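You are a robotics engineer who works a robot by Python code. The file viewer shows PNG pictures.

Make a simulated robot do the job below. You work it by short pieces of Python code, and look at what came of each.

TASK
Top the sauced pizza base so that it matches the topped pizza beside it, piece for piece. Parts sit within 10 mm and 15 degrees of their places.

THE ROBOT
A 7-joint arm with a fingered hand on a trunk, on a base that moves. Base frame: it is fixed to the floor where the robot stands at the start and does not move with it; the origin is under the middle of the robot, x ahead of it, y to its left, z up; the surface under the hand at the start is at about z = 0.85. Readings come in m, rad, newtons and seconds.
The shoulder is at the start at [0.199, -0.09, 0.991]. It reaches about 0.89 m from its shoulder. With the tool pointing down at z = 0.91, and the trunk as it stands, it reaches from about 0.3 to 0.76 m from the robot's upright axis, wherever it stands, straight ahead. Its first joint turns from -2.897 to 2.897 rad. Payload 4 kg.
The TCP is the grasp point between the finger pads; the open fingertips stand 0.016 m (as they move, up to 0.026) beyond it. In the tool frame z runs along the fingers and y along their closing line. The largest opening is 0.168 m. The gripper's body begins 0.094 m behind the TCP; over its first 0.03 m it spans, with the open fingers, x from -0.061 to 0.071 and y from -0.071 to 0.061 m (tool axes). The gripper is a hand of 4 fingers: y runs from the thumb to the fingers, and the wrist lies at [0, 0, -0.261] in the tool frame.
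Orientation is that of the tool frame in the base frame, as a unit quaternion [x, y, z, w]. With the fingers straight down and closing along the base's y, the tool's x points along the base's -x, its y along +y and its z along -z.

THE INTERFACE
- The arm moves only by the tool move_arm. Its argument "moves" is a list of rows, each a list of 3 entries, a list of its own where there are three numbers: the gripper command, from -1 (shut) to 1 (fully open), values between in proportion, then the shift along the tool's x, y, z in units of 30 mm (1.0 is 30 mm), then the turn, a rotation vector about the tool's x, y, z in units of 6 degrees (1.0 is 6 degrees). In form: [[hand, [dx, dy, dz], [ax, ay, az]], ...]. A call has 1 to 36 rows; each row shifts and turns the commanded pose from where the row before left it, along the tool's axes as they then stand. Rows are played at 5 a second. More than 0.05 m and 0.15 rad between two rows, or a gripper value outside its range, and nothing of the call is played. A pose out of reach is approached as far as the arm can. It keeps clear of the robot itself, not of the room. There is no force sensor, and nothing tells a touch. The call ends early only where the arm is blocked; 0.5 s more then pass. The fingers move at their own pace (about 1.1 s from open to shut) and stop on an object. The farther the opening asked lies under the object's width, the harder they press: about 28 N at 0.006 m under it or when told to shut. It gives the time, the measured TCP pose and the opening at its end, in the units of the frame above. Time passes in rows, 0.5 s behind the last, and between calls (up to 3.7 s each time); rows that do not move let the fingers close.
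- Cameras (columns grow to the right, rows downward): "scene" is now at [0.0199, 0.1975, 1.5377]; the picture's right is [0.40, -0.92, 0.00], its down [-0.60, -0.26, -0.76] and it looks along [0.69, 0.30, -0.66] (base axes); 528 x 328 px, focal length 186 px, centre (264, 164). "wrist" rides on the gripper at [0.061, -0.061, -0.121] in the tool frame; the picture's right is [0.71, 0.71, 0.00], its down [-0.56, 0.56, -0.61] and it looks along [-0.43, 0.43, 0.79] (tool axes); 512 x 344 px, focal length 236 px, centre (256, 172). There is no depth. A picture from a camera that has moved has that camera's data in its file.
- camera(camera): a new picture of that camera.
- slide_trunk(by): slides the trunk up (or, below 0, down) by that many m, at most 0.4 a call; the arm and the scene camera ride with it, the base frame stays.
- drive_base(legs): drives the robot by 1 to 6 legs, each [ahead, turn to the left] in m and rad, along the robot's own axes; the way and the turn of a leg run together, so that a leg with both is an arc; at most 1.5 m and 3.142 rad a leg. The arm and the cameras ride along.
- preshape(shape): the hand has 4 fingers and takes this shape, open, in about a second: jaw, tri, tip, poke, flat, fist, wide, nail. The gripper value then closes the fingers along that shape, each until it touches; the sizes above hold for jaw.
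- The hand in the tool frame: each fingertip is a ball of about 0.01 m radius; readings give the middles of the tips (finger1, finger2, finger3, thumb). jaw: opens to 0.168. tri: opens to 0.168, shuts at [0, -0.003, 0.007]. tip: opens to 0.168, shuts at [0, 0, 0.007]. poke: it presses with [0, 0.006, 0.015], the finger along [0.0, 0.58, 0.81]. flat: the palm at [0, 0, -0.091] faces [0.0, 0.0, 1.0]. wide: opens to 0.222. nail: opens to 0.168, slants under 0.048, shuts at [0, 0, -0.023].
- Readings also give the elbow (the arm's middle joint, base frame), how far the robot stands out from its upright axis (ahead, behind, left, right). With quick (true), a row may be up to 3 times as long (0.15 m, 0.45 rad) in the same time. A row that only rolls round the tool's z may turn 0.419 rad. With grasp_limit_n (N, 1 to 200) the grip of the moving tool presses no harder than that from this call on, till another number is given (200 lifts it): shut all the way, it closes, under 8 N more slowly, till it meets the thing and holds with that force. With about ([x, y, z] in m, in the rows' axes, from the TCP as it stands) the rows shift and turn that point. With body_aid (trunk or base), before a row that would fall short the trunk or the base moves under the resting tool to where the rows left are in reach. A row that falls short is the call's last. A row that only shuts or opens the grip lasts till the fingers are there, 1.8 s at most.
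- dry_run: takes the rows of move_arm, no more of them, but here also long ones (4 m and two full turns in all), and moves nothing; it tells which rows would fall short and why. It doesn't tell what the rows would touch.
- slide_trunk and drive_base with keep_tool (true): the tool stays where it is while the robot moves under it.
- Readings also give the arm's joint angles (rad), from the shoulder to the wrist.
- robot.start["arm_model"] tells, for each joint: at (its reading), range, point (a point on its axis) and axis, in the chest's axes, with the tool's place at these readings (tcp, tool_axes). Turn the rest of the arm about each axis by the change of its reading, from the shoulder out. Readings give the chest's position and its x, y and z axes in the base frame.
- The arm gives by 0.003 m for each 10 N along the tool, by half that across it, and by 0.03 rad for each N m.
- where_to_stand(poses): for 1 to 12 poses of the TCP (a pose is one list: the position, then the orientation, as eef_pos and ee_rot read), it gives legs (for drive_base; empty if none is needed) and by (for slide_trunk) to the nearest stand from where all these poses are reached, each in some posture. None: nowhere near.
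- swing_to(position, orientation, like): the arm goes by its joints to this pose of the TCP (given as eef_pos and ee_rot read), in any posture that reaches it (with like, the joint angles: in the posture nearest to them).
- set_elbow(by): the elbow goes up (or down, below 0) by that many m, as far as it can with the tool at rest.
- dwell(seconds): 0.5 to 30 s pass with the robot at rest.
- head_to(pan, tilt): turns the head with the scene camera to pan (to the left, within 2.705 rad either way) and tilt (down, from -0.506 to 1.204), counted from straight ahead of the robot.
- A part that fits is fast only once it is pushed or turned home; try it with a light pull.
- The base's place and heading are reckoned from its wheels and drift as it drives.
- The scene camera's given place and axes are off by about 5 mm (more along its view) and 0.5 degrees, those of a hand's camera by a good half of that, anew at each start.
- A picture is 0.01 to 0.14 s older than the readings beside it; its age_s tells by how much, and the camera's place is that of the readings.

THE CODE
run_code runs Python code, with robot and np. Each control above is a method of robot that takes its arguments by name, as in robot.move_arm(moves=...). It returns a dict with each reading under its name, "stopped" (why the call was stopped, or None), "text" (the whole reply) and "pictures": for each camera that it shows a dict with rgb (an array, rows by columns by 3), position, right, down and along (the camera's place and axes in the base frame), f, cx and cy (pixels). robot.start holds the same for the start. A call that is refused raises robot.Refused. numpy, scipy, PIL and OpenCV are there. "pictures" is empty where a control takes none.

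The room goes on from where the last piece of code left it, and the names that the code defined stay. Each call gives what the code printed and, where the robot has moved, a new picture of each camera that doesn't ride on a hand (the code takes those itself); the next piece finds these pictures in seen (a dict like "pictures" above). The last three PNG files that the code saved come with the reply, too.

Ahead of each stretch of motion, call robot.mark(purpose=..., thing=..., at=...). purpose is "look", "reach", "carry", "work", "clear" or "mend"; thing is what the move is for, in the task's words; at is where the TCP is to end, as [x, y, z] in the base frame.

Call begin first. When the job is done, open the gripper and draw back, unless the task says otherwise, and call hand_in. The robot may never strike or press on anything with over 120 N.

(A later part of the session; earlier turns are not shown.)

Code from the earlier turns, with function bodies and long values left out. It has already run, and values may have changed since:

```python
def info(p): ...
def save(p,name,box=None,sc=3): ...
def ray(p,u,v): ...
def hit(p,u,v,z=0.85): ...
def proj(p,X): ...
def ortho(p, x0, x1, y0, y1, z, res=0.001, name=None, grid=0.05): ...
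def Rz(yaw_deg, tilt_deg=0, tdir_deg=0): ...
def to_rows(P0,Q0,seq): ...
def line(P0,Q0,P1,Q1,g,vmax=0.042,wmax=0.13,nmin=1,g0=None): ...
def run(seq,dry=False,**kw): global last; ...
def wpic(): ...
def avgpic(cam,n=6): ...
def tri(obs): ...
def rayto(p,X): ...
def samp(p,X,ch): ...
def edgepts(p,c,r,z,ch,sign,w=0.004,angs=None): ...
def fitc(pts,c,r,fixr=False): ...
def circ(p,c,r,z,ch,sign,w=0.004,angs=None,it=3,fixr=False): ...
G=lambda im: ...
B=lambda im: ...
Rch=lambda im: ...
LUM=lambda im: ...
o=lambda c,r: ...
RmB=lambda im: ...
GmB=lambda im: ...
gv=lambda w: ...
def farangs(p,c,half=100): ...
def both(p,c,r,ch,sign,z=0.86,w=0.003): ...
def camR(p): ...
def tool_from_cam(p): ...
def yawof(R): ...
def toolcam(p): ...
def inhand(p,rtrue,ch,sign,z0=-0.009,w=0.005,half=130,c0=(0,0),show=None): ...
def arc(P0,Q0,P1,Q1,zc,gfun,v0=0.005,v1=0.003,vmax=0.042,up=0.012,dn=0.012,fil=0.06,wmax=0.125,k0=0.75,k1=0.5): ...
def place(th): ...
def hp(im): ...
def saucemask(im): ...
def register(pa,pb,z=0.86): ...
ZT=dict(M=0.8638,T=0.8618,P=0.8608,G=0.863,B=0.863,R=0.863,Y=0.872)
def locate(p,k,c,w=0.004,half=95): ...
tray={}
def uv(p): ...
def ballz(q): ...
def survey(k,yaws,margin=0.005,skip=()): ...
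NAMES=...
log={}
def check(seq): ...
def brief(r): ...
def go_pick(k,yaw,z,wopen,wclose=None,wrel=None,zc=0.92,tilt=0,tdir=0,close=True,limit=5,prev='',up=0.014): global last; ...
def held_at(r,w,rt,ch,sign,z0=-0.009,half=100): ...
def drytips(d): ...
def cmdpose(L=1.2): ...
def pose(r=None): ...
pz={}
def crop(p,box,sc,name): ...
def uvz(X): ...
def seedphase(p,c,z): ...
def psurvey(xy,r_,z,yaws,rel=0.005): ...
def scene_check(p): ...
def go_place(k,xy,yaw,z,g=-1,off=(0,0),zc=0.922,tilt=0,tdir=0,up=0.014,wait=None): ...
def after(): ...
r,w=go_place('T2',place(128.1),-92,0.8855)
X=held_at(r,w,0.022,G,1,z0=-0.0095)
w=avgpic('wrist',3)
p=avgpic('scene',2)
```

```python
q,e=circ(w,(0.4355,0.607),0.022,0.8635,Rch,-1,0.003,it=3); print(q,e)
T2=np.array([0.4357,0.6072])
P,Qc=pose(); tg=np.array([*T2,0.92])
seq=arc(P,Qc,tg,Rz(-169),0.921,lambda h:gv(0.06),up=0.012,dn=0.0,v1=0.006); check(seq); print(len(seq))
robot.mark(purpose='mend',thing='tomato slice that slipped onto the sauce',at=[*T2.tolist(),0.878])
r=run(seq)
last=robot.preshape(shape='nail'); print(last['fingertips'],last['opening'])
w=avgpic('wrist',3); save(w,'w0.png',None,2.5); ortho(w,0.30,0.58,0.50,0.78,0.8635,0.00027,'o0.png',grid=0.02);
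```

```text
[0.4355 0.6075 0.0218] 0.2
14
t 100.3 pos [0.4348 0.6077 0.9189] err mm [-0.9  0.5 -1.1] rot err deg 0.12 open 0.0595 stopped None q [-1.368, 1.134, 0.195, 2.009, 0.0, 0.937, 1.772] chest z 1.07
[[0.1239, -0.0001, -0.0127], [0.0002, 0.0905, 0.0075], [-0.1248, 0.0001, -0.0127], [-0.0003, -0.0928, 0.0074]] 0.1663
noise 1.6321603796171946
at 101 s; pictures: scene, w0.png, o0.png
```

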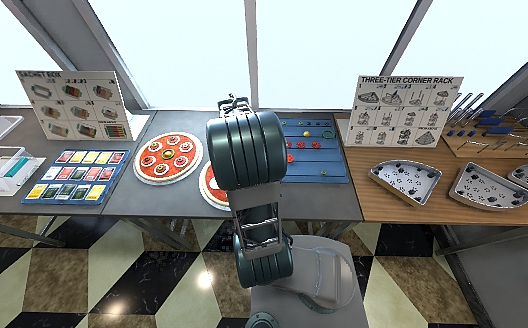

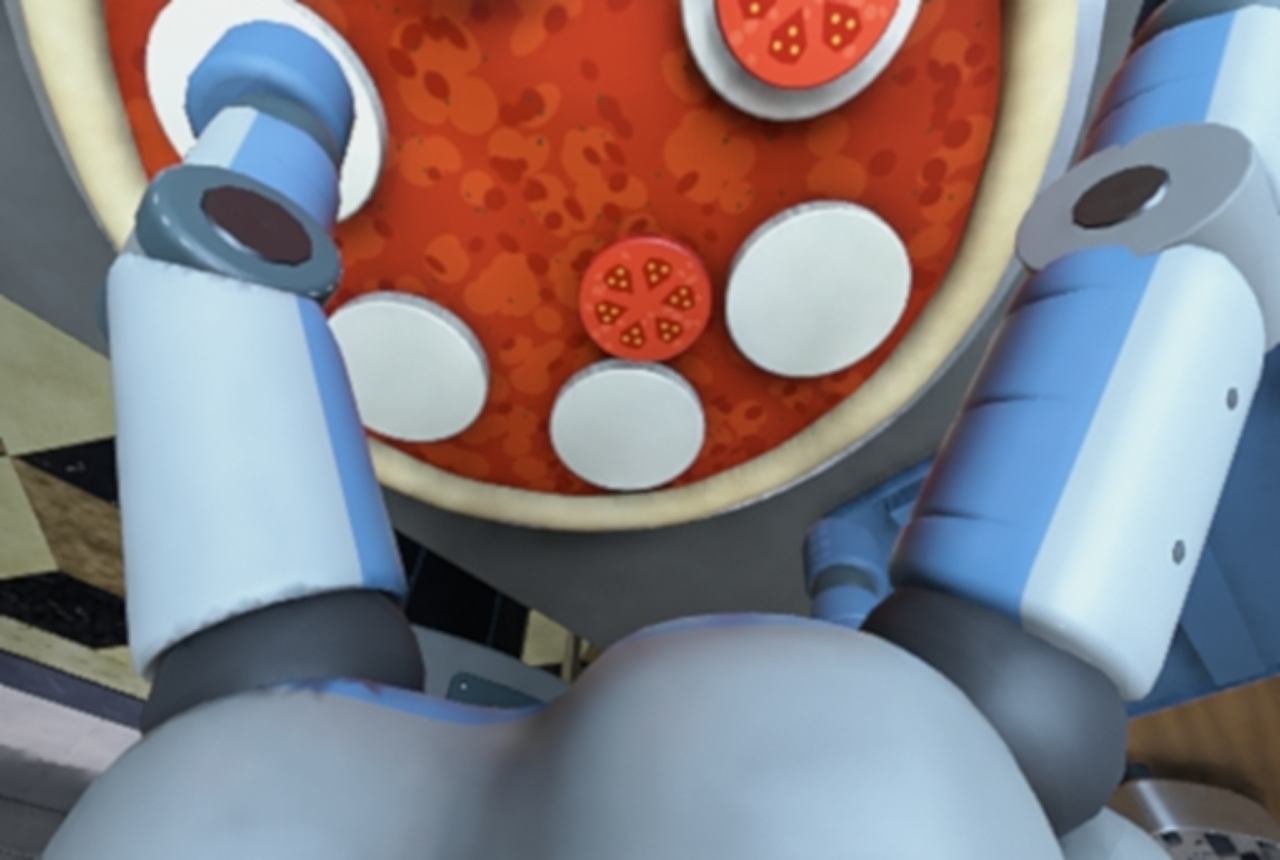

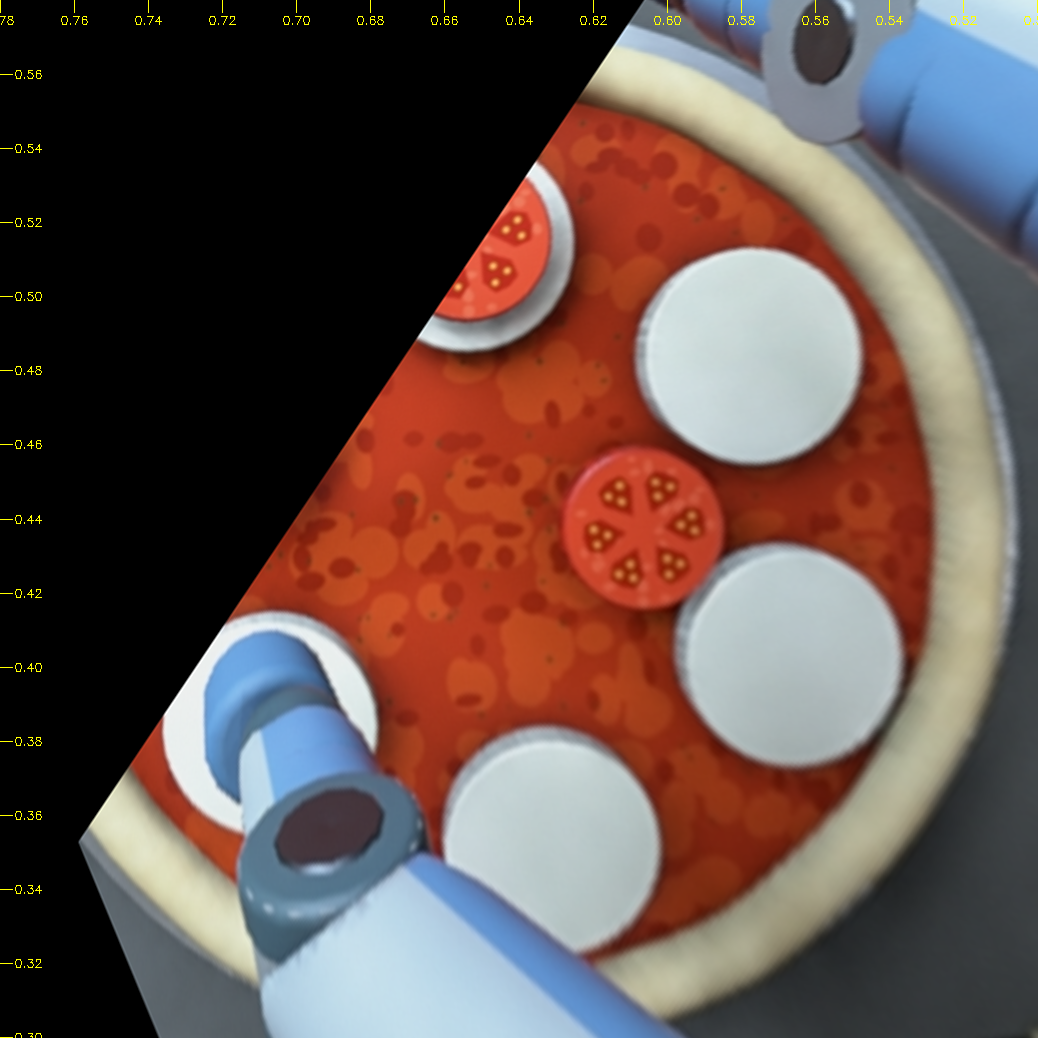

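```python
wT=w
ZT['M']=0.8658;ZT['T']=0.8637
print('M6',locate(w,'M6',place(248.1)) ,'M4',locate(w,'M4',place(308.1)),'M3',locate(w,'M3',place(188.1)))
ZT['M']=0.8638;ZT['T']=0.8618
print(circ(w,T2,0.022,0.8637,Rch,-1,0.003,it=3)); a,b=tool_from_cam(w); print(a,yawof(b)); a,b=pose(); print(a,yawof(b))
T2=np.array([0.4368,0.6069])
P,Qc=pose()
r=run(line(P,Qc,np.array([*T2,0.902]),Rz(-168.5),gv(0.052),vmax=0.006)); print(r['fingertips'])
w=wpic(); save(w,'w0.png',None,2.5)
```

```text
M6 (array([0.4037, 0.5677]), 0.94) M4 (array([0.4841, 0.5788]), 0.96) M3 (array([0.3531, 0.6322]), 0.62)
(array([0.4376, 0.6066, 0.0215]), np.float64(0.19))
[0.43554094 0.60606621 0.91809238] [ 4.0000e-02  5.0000e-02 -1.6899e+02]
[0.43585513 0.60748341 0.92037497] [  -0.    0. -169.]
t 102.5 pos [0.4365 0.6065 0.9009] err mm [-0.3 -0.4 -1.1] rot err deg 0.24 open 0.0894 stopped None q [-1.365, 1.133, 0.232, 2.032, 0.002, 0.878, 1.758] chest z 1.07
[[0.1239, -0.0001, -0.0127], [0.0003, 0.0557, 0.0073], [-0.1248, 0.0001, -0.0127], [0.0002, -0.0529, 0.0066]]
at 103 s; pictures: scene, w0.png
```

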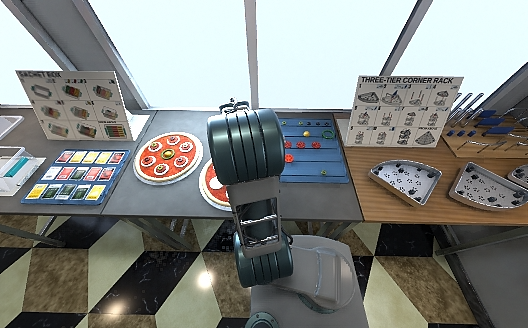

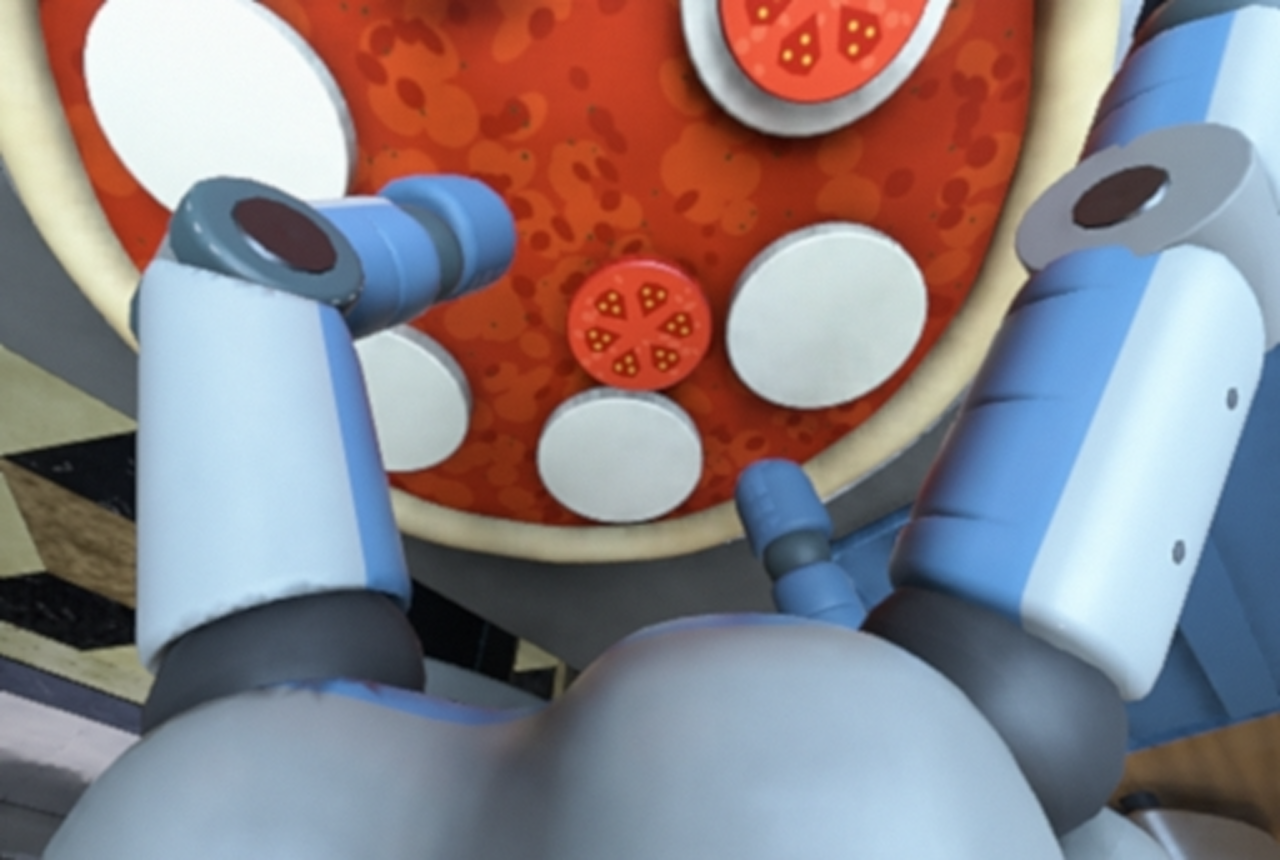

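```python
last=r=robot.move_arm(moves=[[gv(0.052),[0,0,0],[0,0,0]]]); print(r['time_s'],r['opening'],r['fingertips'],r['eef_pos'])
w=wpic(); save(w,'w0.png',None,2.5)
```

```text
103.8 0.0542 [[0.1213, 0.0004, -0.0098], [0.0006, 0.0327, -0.016], [-0.1209, 0.0005, -0.0098], [0.0002, -0.0341, -0.0171]] [0.4365, 0.6065, 0.9011]
at 104 s; pictures: scene, w0.png
```

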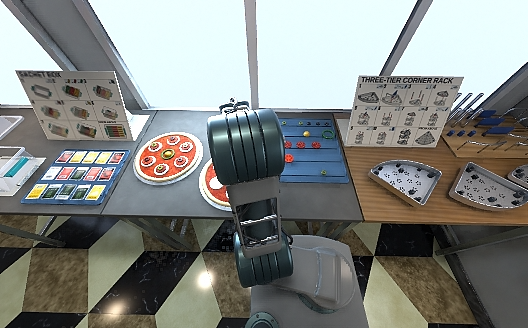

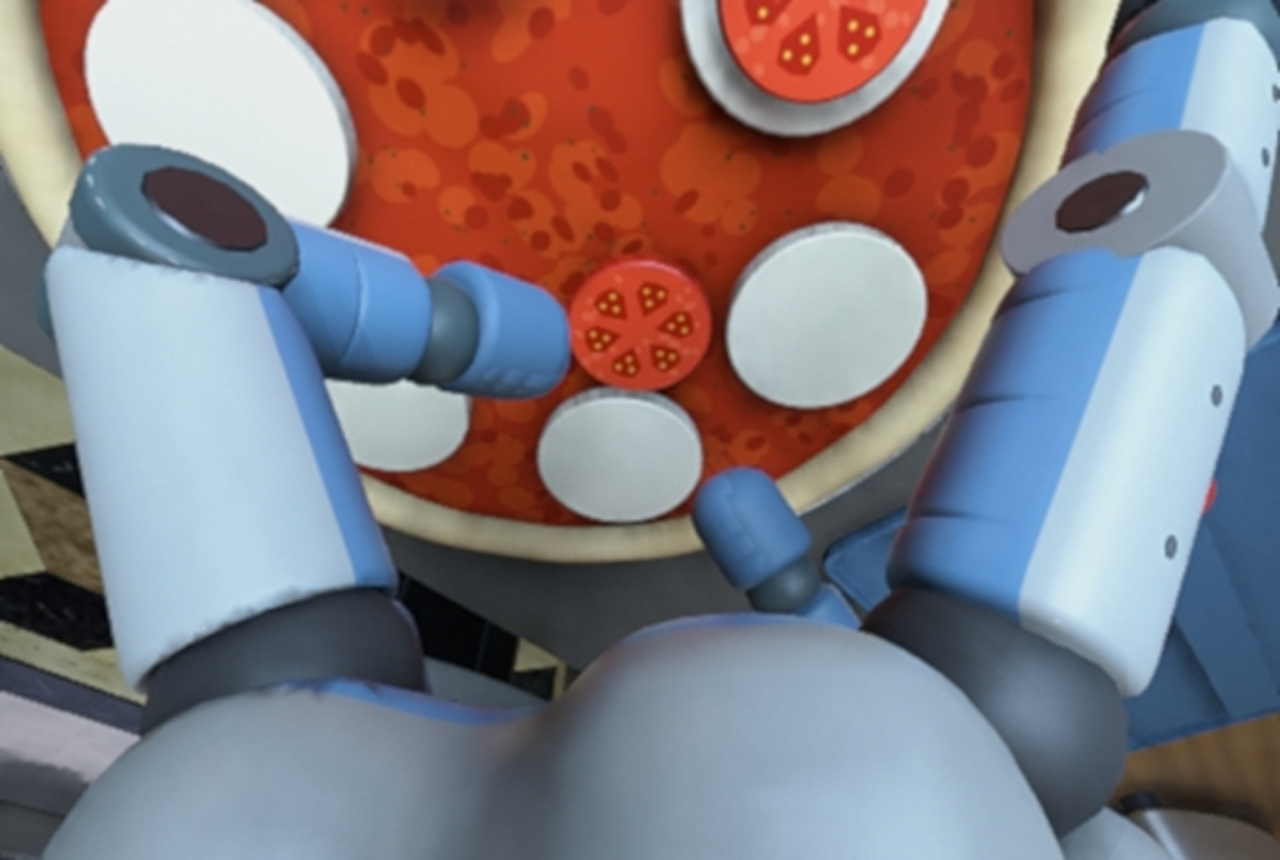

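```python
last=robot.preshape(shape='tip'); print(last['fingertips'],last['opening'])
P,Qc=pose(); tg=np.array([*T2,0.8785])
seq=[(gv(0.052),P,Qc)]+line(P,Qc,tg,Rz(-168.5),gv(0.052),vmax=0.007,nmin=5)
r=run(seq,grasp_limit_n=200); brief(r)
w=wpic(); save(w,'w0.png',(110,0,410,270),3)
print(inhand(w,0.022,Rch,-1,z0=-0.015,half=100))
```

```text
[[0.1228, 0.0, -0.012], [0.0, 0.0907, 0.0075], [-0.1232, -0.0005, -0.0128], [-0.0001, -0.0918, 0.0076]] 0.1663
t 108.1 pos [0.4369 0.6061 0.8773] err mm [ 0.1 -0.8 -1.2] rot err deg 0.19 open 0.0509 stopped None q [-1.363, 1.127, 0.284, 2.054, 0.002, 0.805, 1.759] chest z 1.07
tips [[0.1243, 0.0003, -0.0126], [-0.0007, 0.0353, 0.0077], [-0.1241, 0.0004, -0.0128], [-0.0003, -0.0354, 0.0068]]
(array([-0.0013,  0.001 ,  0.0169]), array([-0.0004,  0.0002,  0.015 ]), np.float64(0.0217), np.float64(0.1))
at 108 s; pictures: scene, w0.png
```

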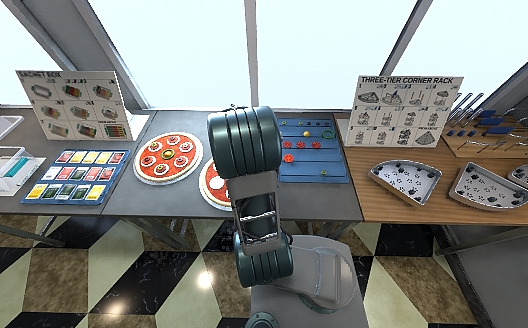

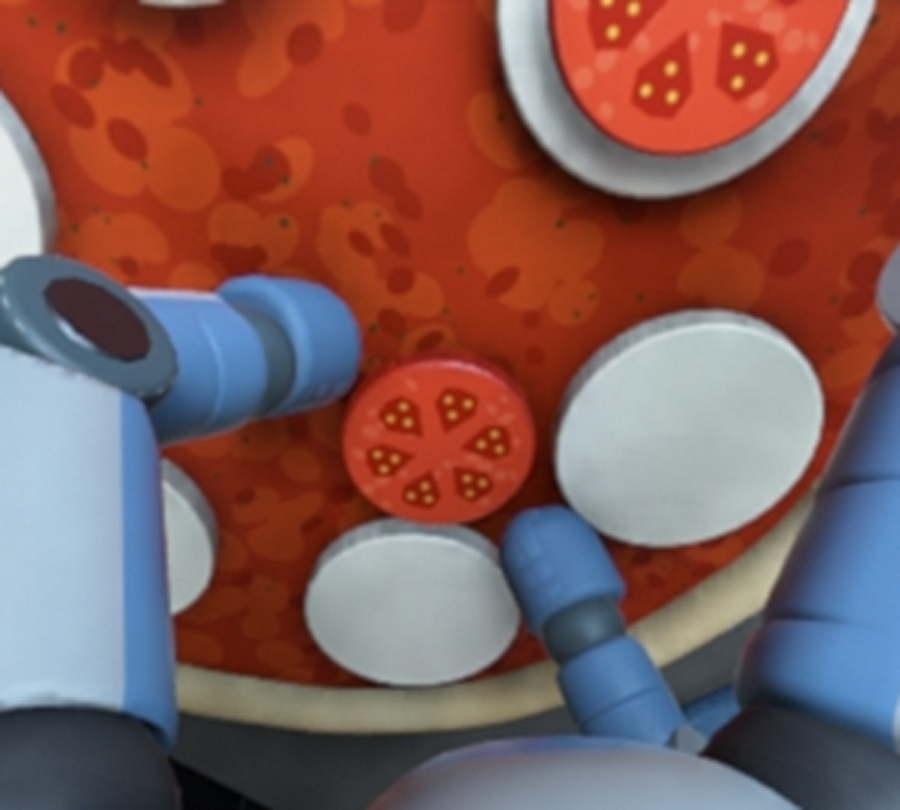

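```python
r=robot.move_arm(moves=[[gv(0.052),[0,0,0.0012/0.03],[0,0,0]],[gv(0.052),[0,0,0],[0,0,0]],[-1,[0,0,0],[0,0,0]]],grasp_limit_n=5); last=r
print(r['time_s'],r['eef_pos'],r['opening'],r['fingertips'])
def settle(n=3):
    global last
    for i in range(n):
        if abs(last['fingertips'][0][0])<0.117: break
        last=robot.dwell(seconds=0.5); print(last['time_s'],last['eef_pos'],last['opening'],last['fingertips'])
settle()
w=wpic(); save(w,'w0.png',(110,0,410,270),3)
print(inhand(w,0.022,Rch,-1,z0=-0.014,half=100))
```

```text
109.3 [0.4369, 0.606, 0.8773] 0.0361 [[0.1243, 0.0003, -0.0126], [-0.0002, 0.0294, 0.0077], [-0.1241, 0.0004, -0.0128], [0.0001, -0.0277, 0.0066]]
109.8 [0.435, 0.6064, 0.8788] 0.0383 [[0.1163, -0.0005, -0.0069], [0.0001, 0.0275, 0.0063], [-0.1163, -0.0002, -0.0065], [-0.0002, -0.028, 0.0064]]
(array([-0.0015,  0.0011,  0.0165]), array([-0.0004,  0.    ,  0.014 ]), np.float64(0.0216), np.float64(0.1))
at 110 s; pictures: scene, w0.png
```

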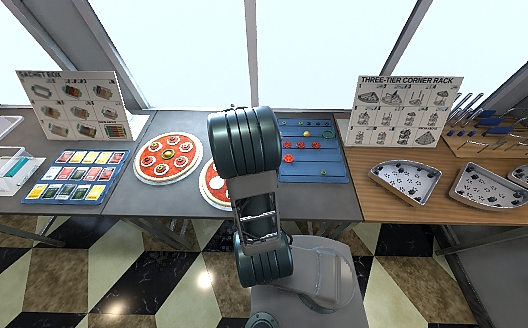

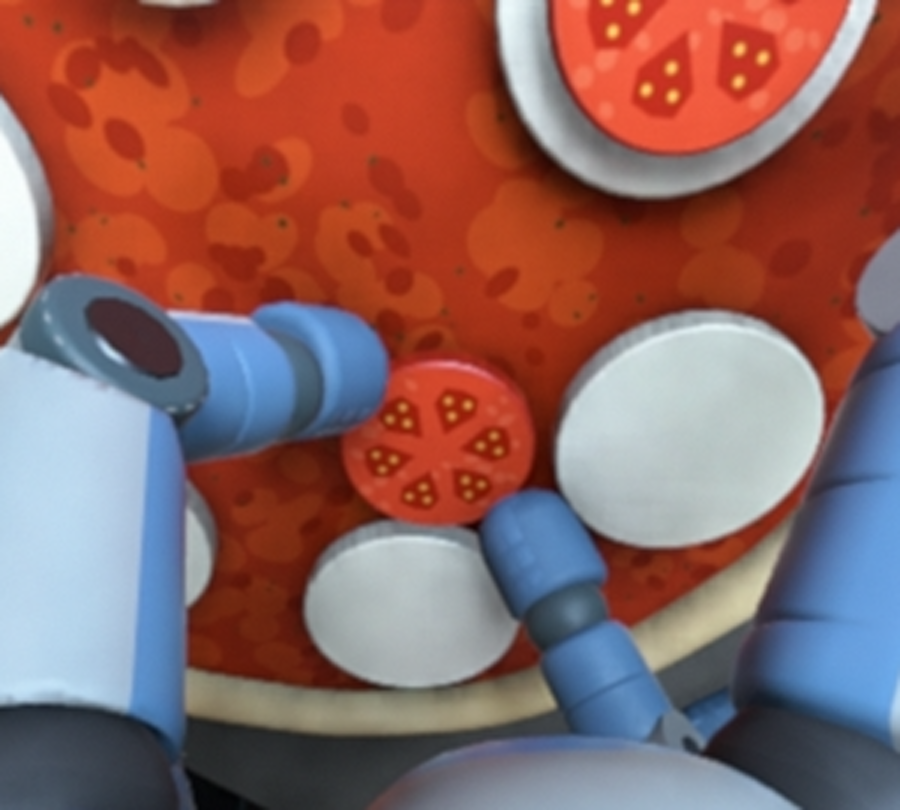

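```python
P,Qc=pose()
seq=[(-1,P,Qc)]+[(-1,P+[0,0,dz],Qc) for dz in (0.002,0.006,0.010,0.0135)]
robot.mark(purpose='mend',thing='tomato slice, onto its mozzarella',at=[*place(248.1).tolist(),0.8855])
r=run(seq); brief(r)
w=wpic(); save(w,'w0.png',(110,0,410,270),3)
print(inhand(w,0.022,Rch,-1,z0=-0.015,half=100))
```

```text
t 111.2 pos [0.4362 0.6067 0.8912] err mm [-0.4 -0.3  0.4] rot err deg 0.16 open 0.0314 stopped None q [-1.36, 1.124, 0.251, 2.046, 0.002, 0.845, 1.761] chest z 1.07
tips [[0.1025, 0.0004, 0.0034], [-0.0004, 0.0213, 0.0053], [-0.1019, -0.0004, 0.0026], [0.0002, -0.0213, 0.0055]]
(array([-0.0004, -0.0007,  0.0195]), array([ 0.0016, -0.0026,  0.015 ]), np.float64(0.0213), np.float64(0.21))
at 111 s; pictures: scene, w0.png
```

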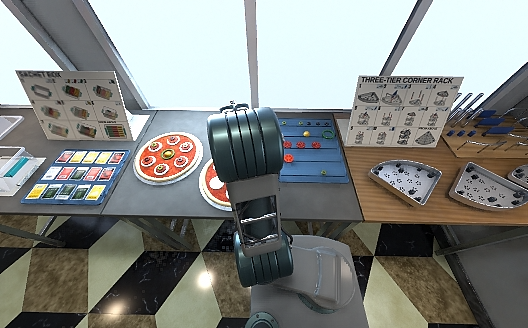

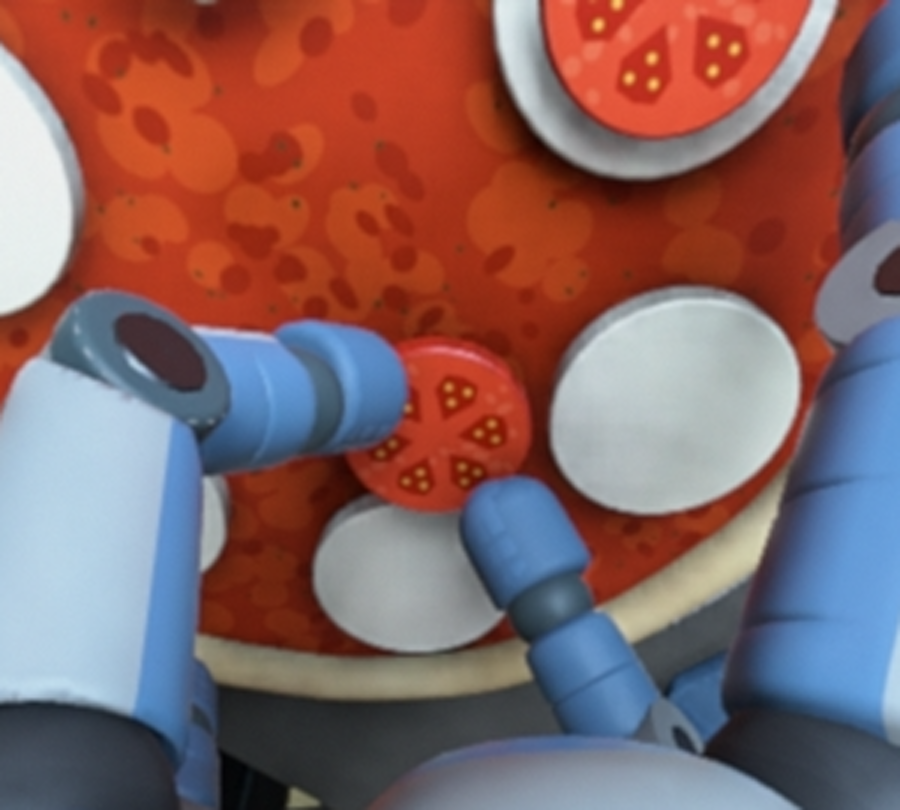

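```python
w=wpic(); print(w['age_s']); save(w,'w0.png',(110,0,410,270),3)
print(inhand(w,0.022,Rch,-1,z0=-0.025,half=100))
ortho(w,0.36,0.54,0.52,0.70,0.8635,0.0002,'o0.png',grid=0.02);
```

```text
0.041
(array([-0.0006, -0.0004,  0.0199]), array([-0.0028,  0.0018,  0.025 ]), np.float64(0.0228), np.float64(0.3))
at 111 s; pictures: w0.png, o0.png
```

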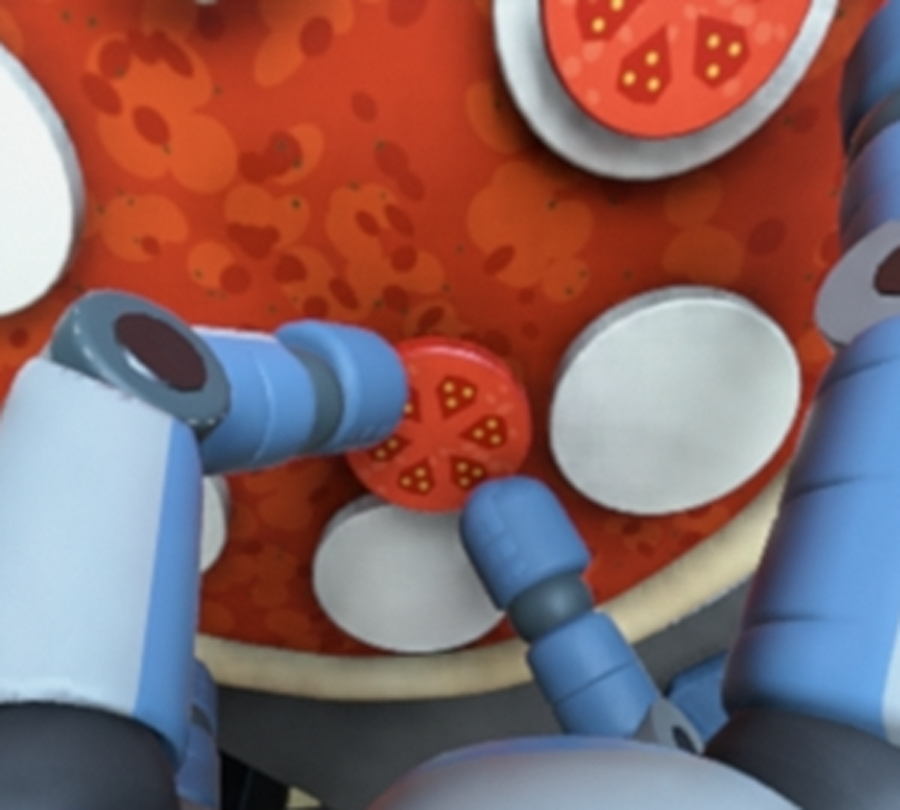

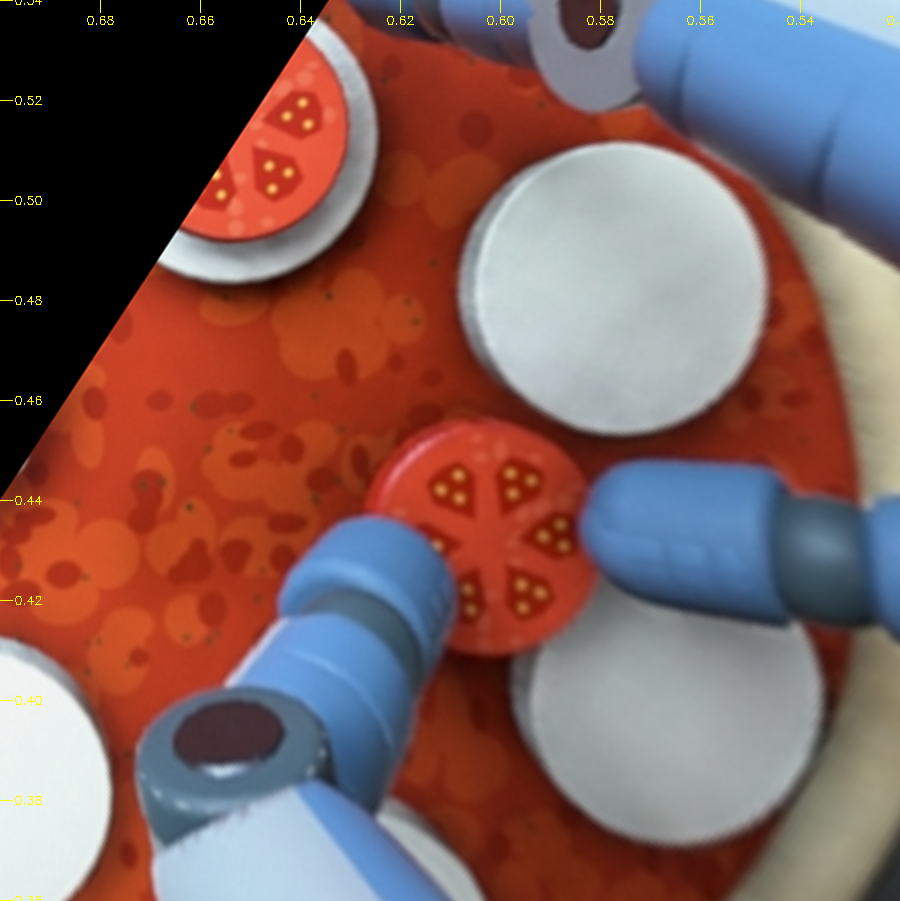

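```python
P,Qc=pose(); tg=np.array([place(248.1)[0]-0.0004,place(248.1)[1],0.8908])
seq=arc(P,Qc,tg,Qc,0.8955,-1,up=0.003,dn=0.002,v0=0.004,vmax=0.012,fil=0.008); check(seq); print(len(seq))
r=run(seq); brief(r)
w=wpic(); save(w,'w0.png',(110,0,410,270),3)
print(inhand(w,0.022,G,1,z0=-0.02,half=100))
ortho(w,0.34,0.52,0.49,0.67,0.8705,0.0002,'o0.png',grid=0.02);
```

```text
7
t 113.0 pos [0.4017 0.5654 0.8913] err mm [ 0.1 -0.6  0.5] rot err deg 0.15 open 0.0315 stopped None q [-1.384, 1.236, 0.115, 2.232, 0.002, 0.796, 1.674] chest z 1.07
tips [[0.1025, 0.0004, 0.0034], [-0.0004, 0.0213, 0.0053], [-0.1019, -0.0004, 0.0026], [0.0002, -0.0213, 0.0055]]
(array([-0.0009, -0.0002,  0.0206]), array([-0.0006, -0.0005,  0.02  ]), np.float64(0.0219), np.float64(0.12))
at 113 s; pictures: scene, w0.png, o0.png
```

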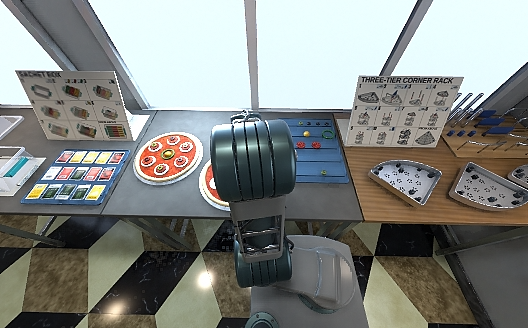

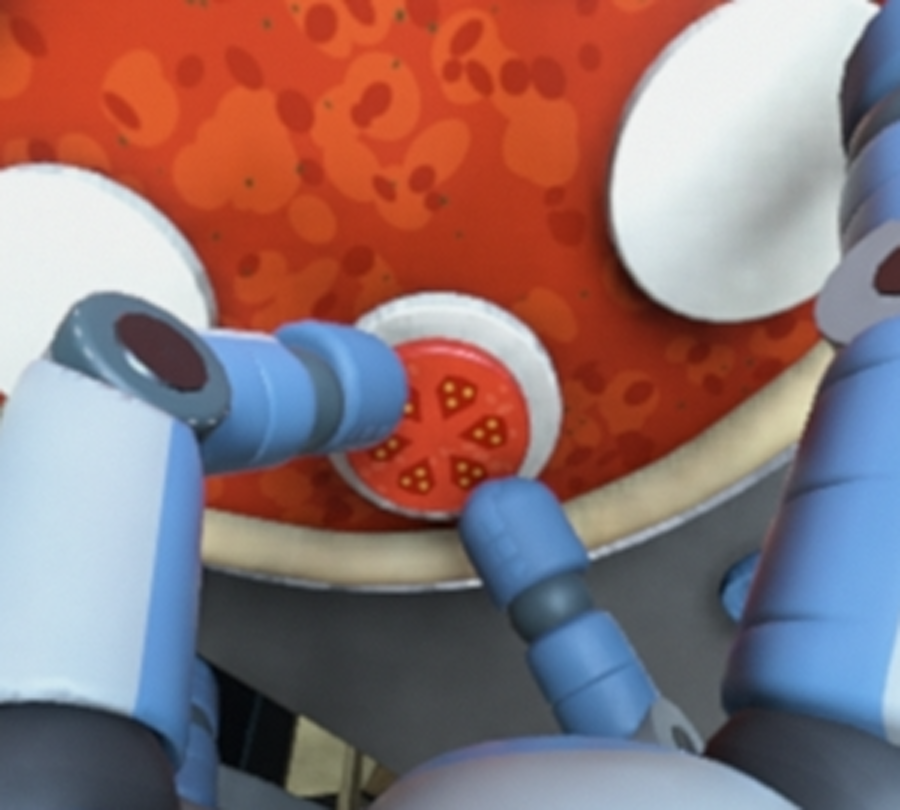

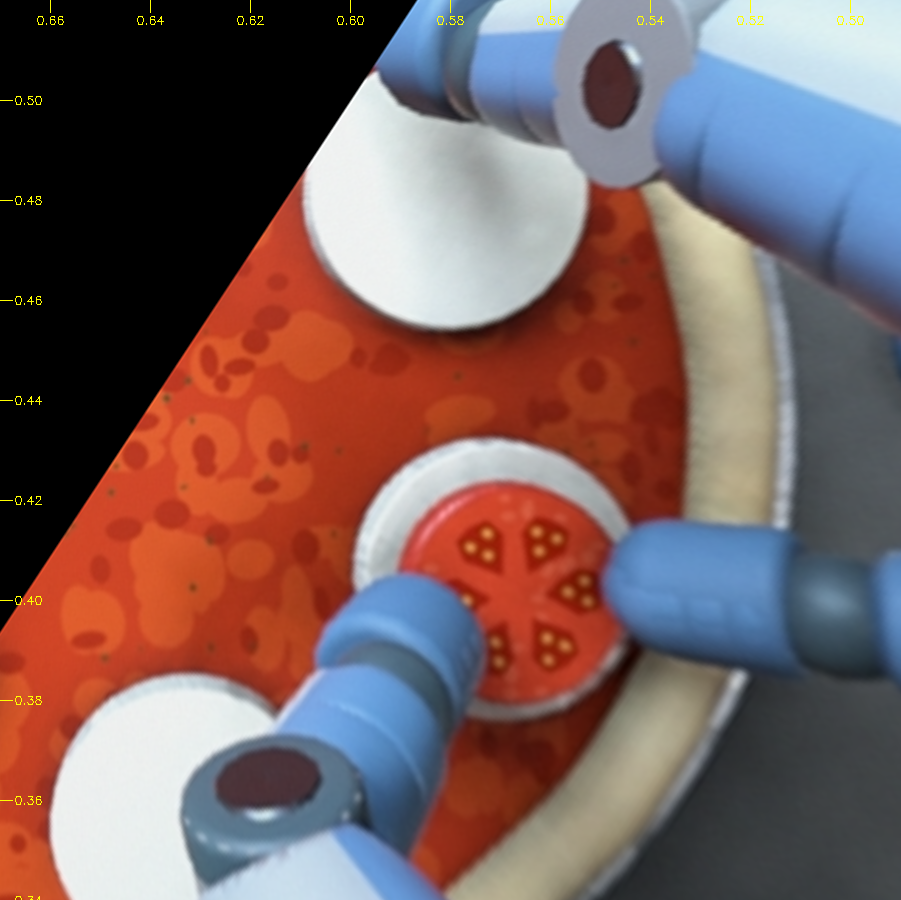

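```python
pz['T2']=(place(248.1),0.022,0.871)
tray['T1']=np.array([0.5557,0.4346])
r,w=go_pick('T1',-88,0.8713,0.054,wrel=0.054)
settle(); w=wpic()
print(inhand(w,0.022,RmB,-1,z0=-0.0095,half=100)); p=after()
psurvey(place(128.1),0.022,0.8855,[-88,-84])
```

```text
t 118.2 pos [0.5556 0.4345 0.8725] err mm [-0.1 -0.1  1.2] rot err deg 0.19 open 0.0381 stopped None q [-0.918, 1.145, 0.37, 1.95, -0.005, 0.822, -0.099] chest z 1.0701
tips [[0.1237, 0.0001, -0.0131], [-0.0004, 0.0305, 0.0066], [-0.1242, -0.0008, -0.0124], [-0.0002, -0.0293, 0.0067]]
118.7 [0.5554, 0.4356, 0.8723] 0.0409 [[0.1173, -0.0001, -0.0072], [-0.0004, 0.0284, 0.0061], [-0.1176, 0.0004, -0.0068], [0.0008, -0.0286, 0.0064]]
119.2 [0.5554, 0.4356, 0.8724] 0.041 [[0.1076, 0.0, -0.0007], [-0.0004, 0.0284, 0.0061], [-0.1076, -0.0001, -0.0004], [0.0008, -0.0286, 0.0064]]
(array([0.0003, 0.0002, 0.0089]), array([0.    , 0.0005, 0.0095]), np.float64(0.0221), np.float64(0.02))
noise 1.0693006044773952
-88 tips 0.5 M2 side 9.9 M3
-84 tips 0.5 M2 side 8.9 M6
at 119 s; pictures: scene, w0.png, o0.png
```

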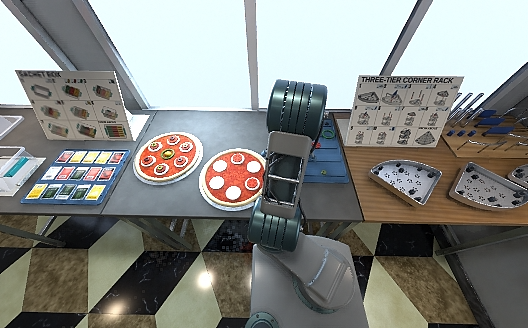

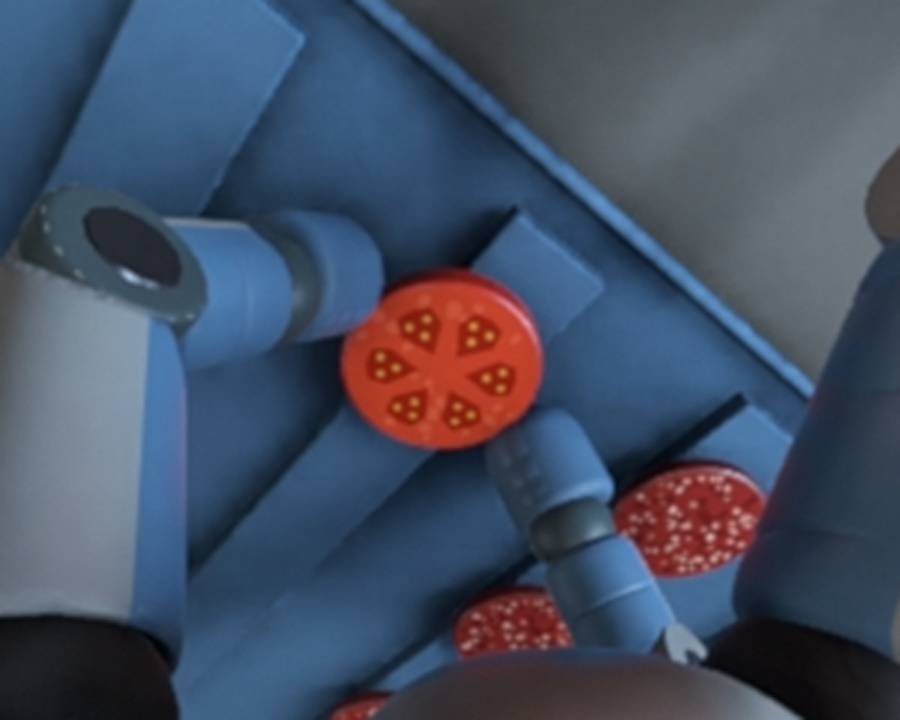

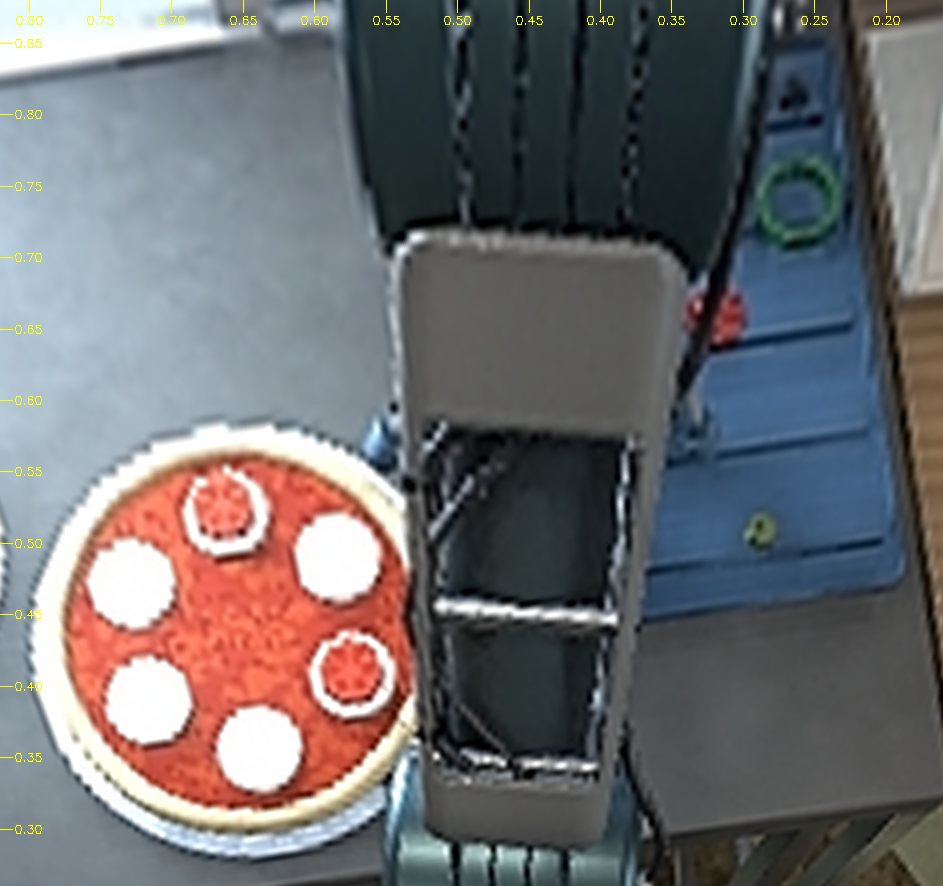

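```python
def go_place(k,xy,yaw,z,g=-1,off=(0,0),zc=0.914,up=0.012,vmax=0.036,wait=0):
    P,Qc=pose(); Q1=Rz(yaw)
    o_=Q1.apply([off[0],off[1],0]); tg=np.array([xy[0]-o_[0],xy[1]-o_[1],z])
    seq=arc(P,Qc,tg,Q1,zc,g,up=up,dn=0.012,v0=0.004,vmax=vmax,k0=0.6,k1=0.45); check(seq)
    seq=[(g,P,Qc)]*wait+seq
    robot.mark(purpose='carry',thing=NAMES[k[0]],at=tg.tolist())
    r=run(seq); brief(r)
    w=wpic(); log[k+'place']=(r,w); save(w,'w0.png',(110,0,410,270),3)
    return r,w
tray.pop('T1')
r,w=go_place('T1',place(128.1),-88,0.8855)
X=held_at(r,w,0.022,G,1,z0=-0.0095); print(X,np.round((X[:2]-place(128.1))*1000,1))
pz['T1']=(place(128.1),0.022,0.871)
print(locate(log['T1pick'][1],'P1',tray['P1']))
for th in (68.1,188.1,308.1): print(th); psurvey(place(th),0.0205,0.8855,[-98,-94,-90,-86,-82,-76,-70])
```

```text
t 122.9 pos [0.3812 0.7092 0.8848] err mm [-0.7  1.8 -0.7] rot err deg 0.19 open 0.041 stopped None q [-1.445, 0.902, 0.321, 1.969, -0.003, 0.848, 0.67] chest z 1.0693
tips [[0.1021, -0.0006, 0.0021], [-0.0004, 0.0284, 0.0061], [-0.1027, 0.0, 0.003], [0.0008, -0.0286, 0.0064]]
in hand [-0.0011  0.0009  0.0119] r 0.0216 e 0.07
[0.38187259 0.70711526 0.87351245] [-0.  -0.3]
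(array([0.6372, 0.4481]), 0.62)
68.1
-98 tips 0.5 M1 side 18.1 M4
-94 tips 0.5 M1 side 14.0 M4
-90 tips 0.5 M1 side 11.1 M4
-86 tips 0.5 M1 side 9.3 M4
-82 tips 0.5 M1 side 8.8 M4
-76 tips 0.5 M1 side 10.0 M4
-70 tips 0.5 M1 side 5.6 M5
188.1
-98 tips 0.5 M3 side 2.1 T1
-94 tips 0.5 M3 side 5.3 crust
-90 tips 0.5 M3 side 3.4 crust
-86 tips 0.5 M3 side 2.0 crust
-82 tips 0.5 M3 side 1.5 crust
-76 tips 0.5 M3 side 2.5 crust
-70 tips 0.5 M3 side 5.2 crust
308.1
-98 tips 0.5 M4 side 2.1 T3
-94 tips 0.5 M4 side 5.5 M5
-90 tips 0.5 M4 side 8.2 M5
-86 tips 0.5 M4 side 9.3 M1
-82 tips 0.5 M4 side 8.8 M1
-76 tips 0.5 M4 side 10.0 M1
-70 tips 0.5 M4 side 13.9 M1
at 123 s; pictures: scene, w0.png
```

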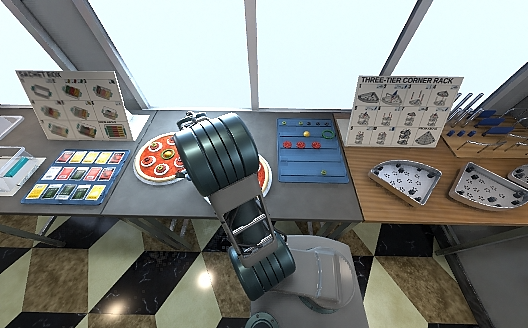

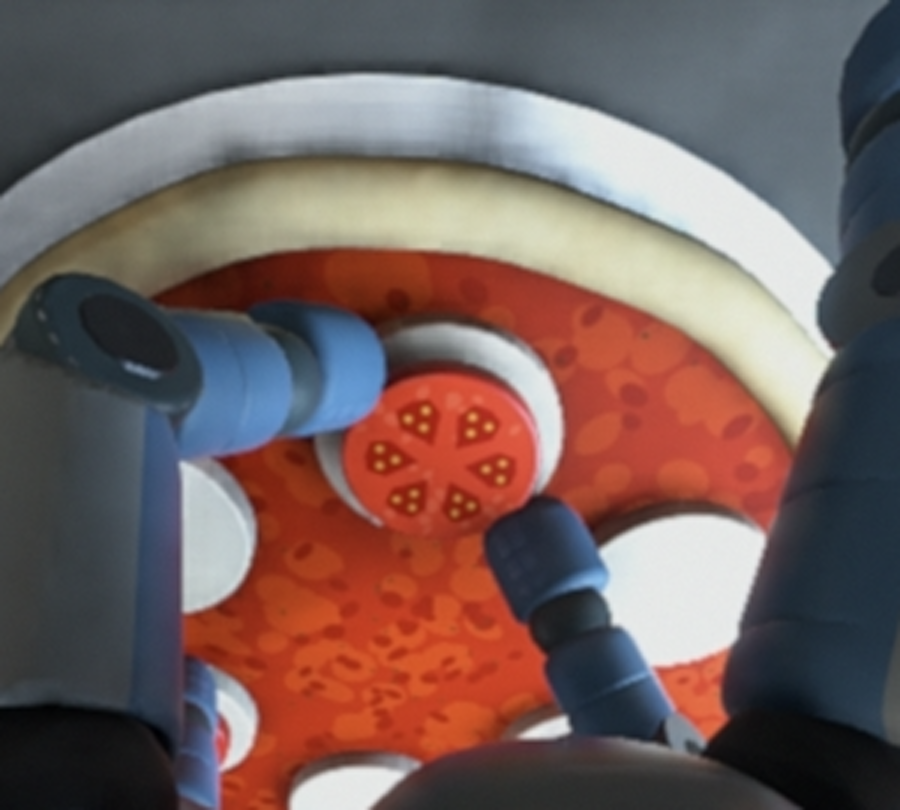

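```python
def pick(k,yaw,z,wopen,wrel,rt,ch,sign,z0,**kw):
    r,w=go_pick(k,yaw,z,wopen,wrel=wrel,zc=kw.pop('zc',0.916),**kw)
    settle(); w=wpic(); log[k+'pick']=(last,w); save(w,'w0.png',(110,30,410,270),3)
    print(inhand(w,rt,ch,sign,z0=z0,half=100)); after()
    return last,w
r,w=pick('P3',-98,0.871,0.051,0.053,0.0205,RmB,-1,-0.010)
print(locate(w,'P2',tray['P2'],half=80),tray['P2'])
```

```text
t 128.3 pos [0.6546 0.3126 0.8711] err mm [ 0.1 -1.1  0.1] rot err deg 0.26 open 0.0388 stopped None q [-0.639, 1.07, 0.62, 1.548, -0.003, 0.97, -0.129] chest z 1.0698
tips [[0.1238, 0.0, -0.0117], [0.0002, 0.0289, 0.0062], [-0.1229, -0.0004, -0.0122], [-0.0001, -0.0286, 0.0064]]
128.8 [0.6544, 0.3127, 0.8716] 0.0404 [[0.118, -0.0001, -0.0071], [0.0002, 0.0276, 0.0061], [-0.1188, 0.0004, -0.0078], [-0.0003, -0.0291, 0.0061]]
129.3 [0.6543, 0.3127, 0.8717] 0.0397 [[0.108, -0.0005, -0.0013], [0.0002, 0.0276, 0.0061], [-0.1079, 0.0003, -0.0002], [-0.0003, -0.0291, 0.0061]]
(array([ 0.0028, -0.0016,  0.0094]), array([ 0.0025, -0.0013,  0.01  ]), np.float64(0.0206), np.float64(0.1))
noise 1.065627678800925
(array([0.644 , 0.3839]), 0.95) [0.6452 0.3842]
at 129 s; pictures: scene, w0.png, o0.png
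```

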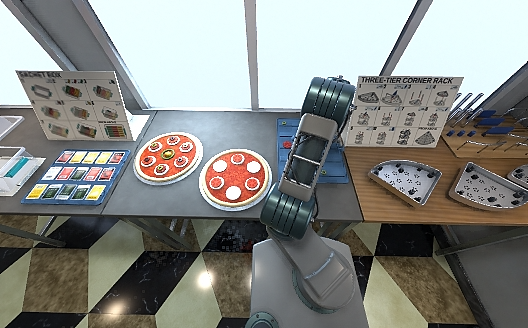

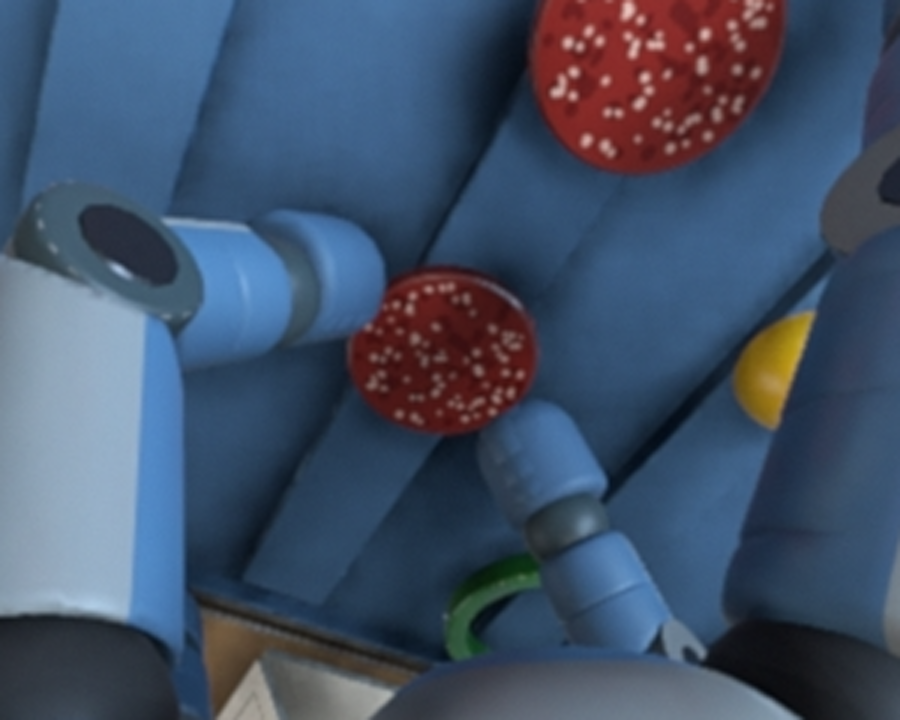

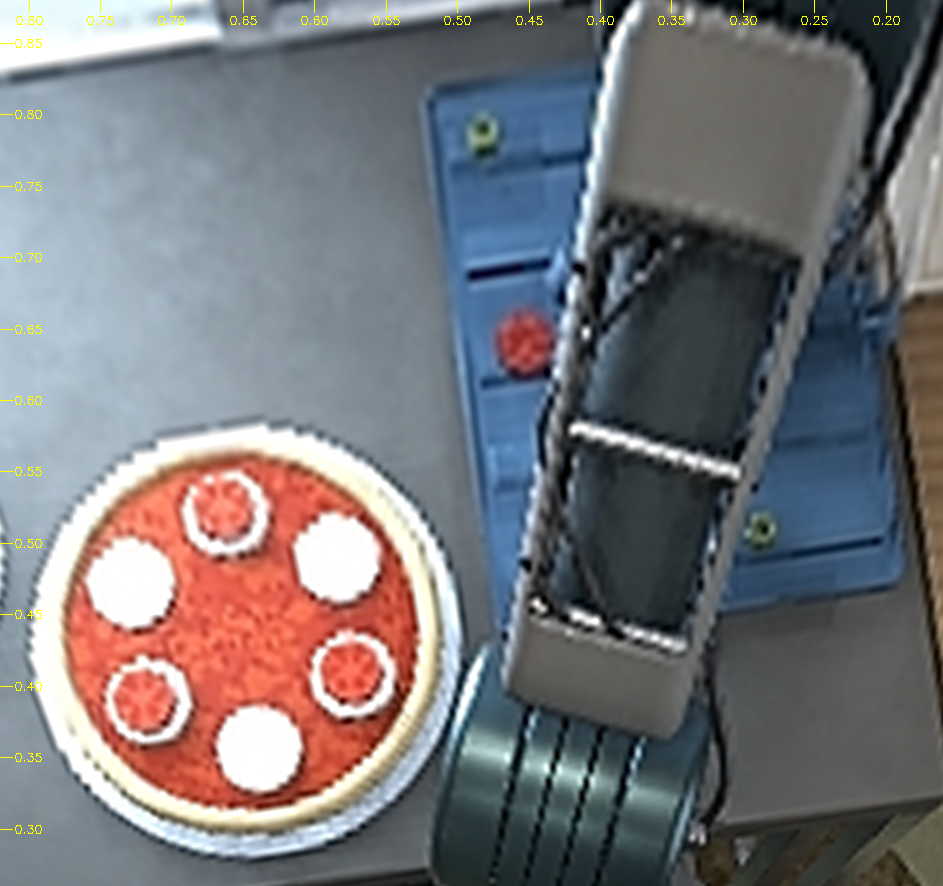

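```python
tray.pop('P3'); tray['P2']=np.array([0.6445,0.3843])
r,w=go_place('P3',place(68.1),-98,0.8855,off=(0.002,-0.001))
X=held_at(r,w,0.0205,Rch,1,z0=-0.0105); print(X,np.round((X[:2]-place(68.1))*1000,1))
pz['P3']=(place(68.1),0.0205,0.870)
```

```text
t 133.7 pos [0.4638 0.7171 0.8859] err mm [-0.5  0.2  0.4] rot err deg 0.12 open 0.0395 stopped None q [-1.276, 0.799, 0.478, 1.723, 0.0, 0.937, 0.775] chest z 1.0689
tips [[0.1027, 0.0, 0.0032], [0.0002, 0.0276, 0.0061], [-0.1017, -0.0003, 0.0036], [-0.0003, -0.0291, 0.0061]]
in hand [ 0.0074 -0.0084  0.0021] r 0.0219 e 0.71
[0.45704338 0.72525844 0.88332841] [-6.5  6.2]
at 134 s; pictures: scene, w0.png
```

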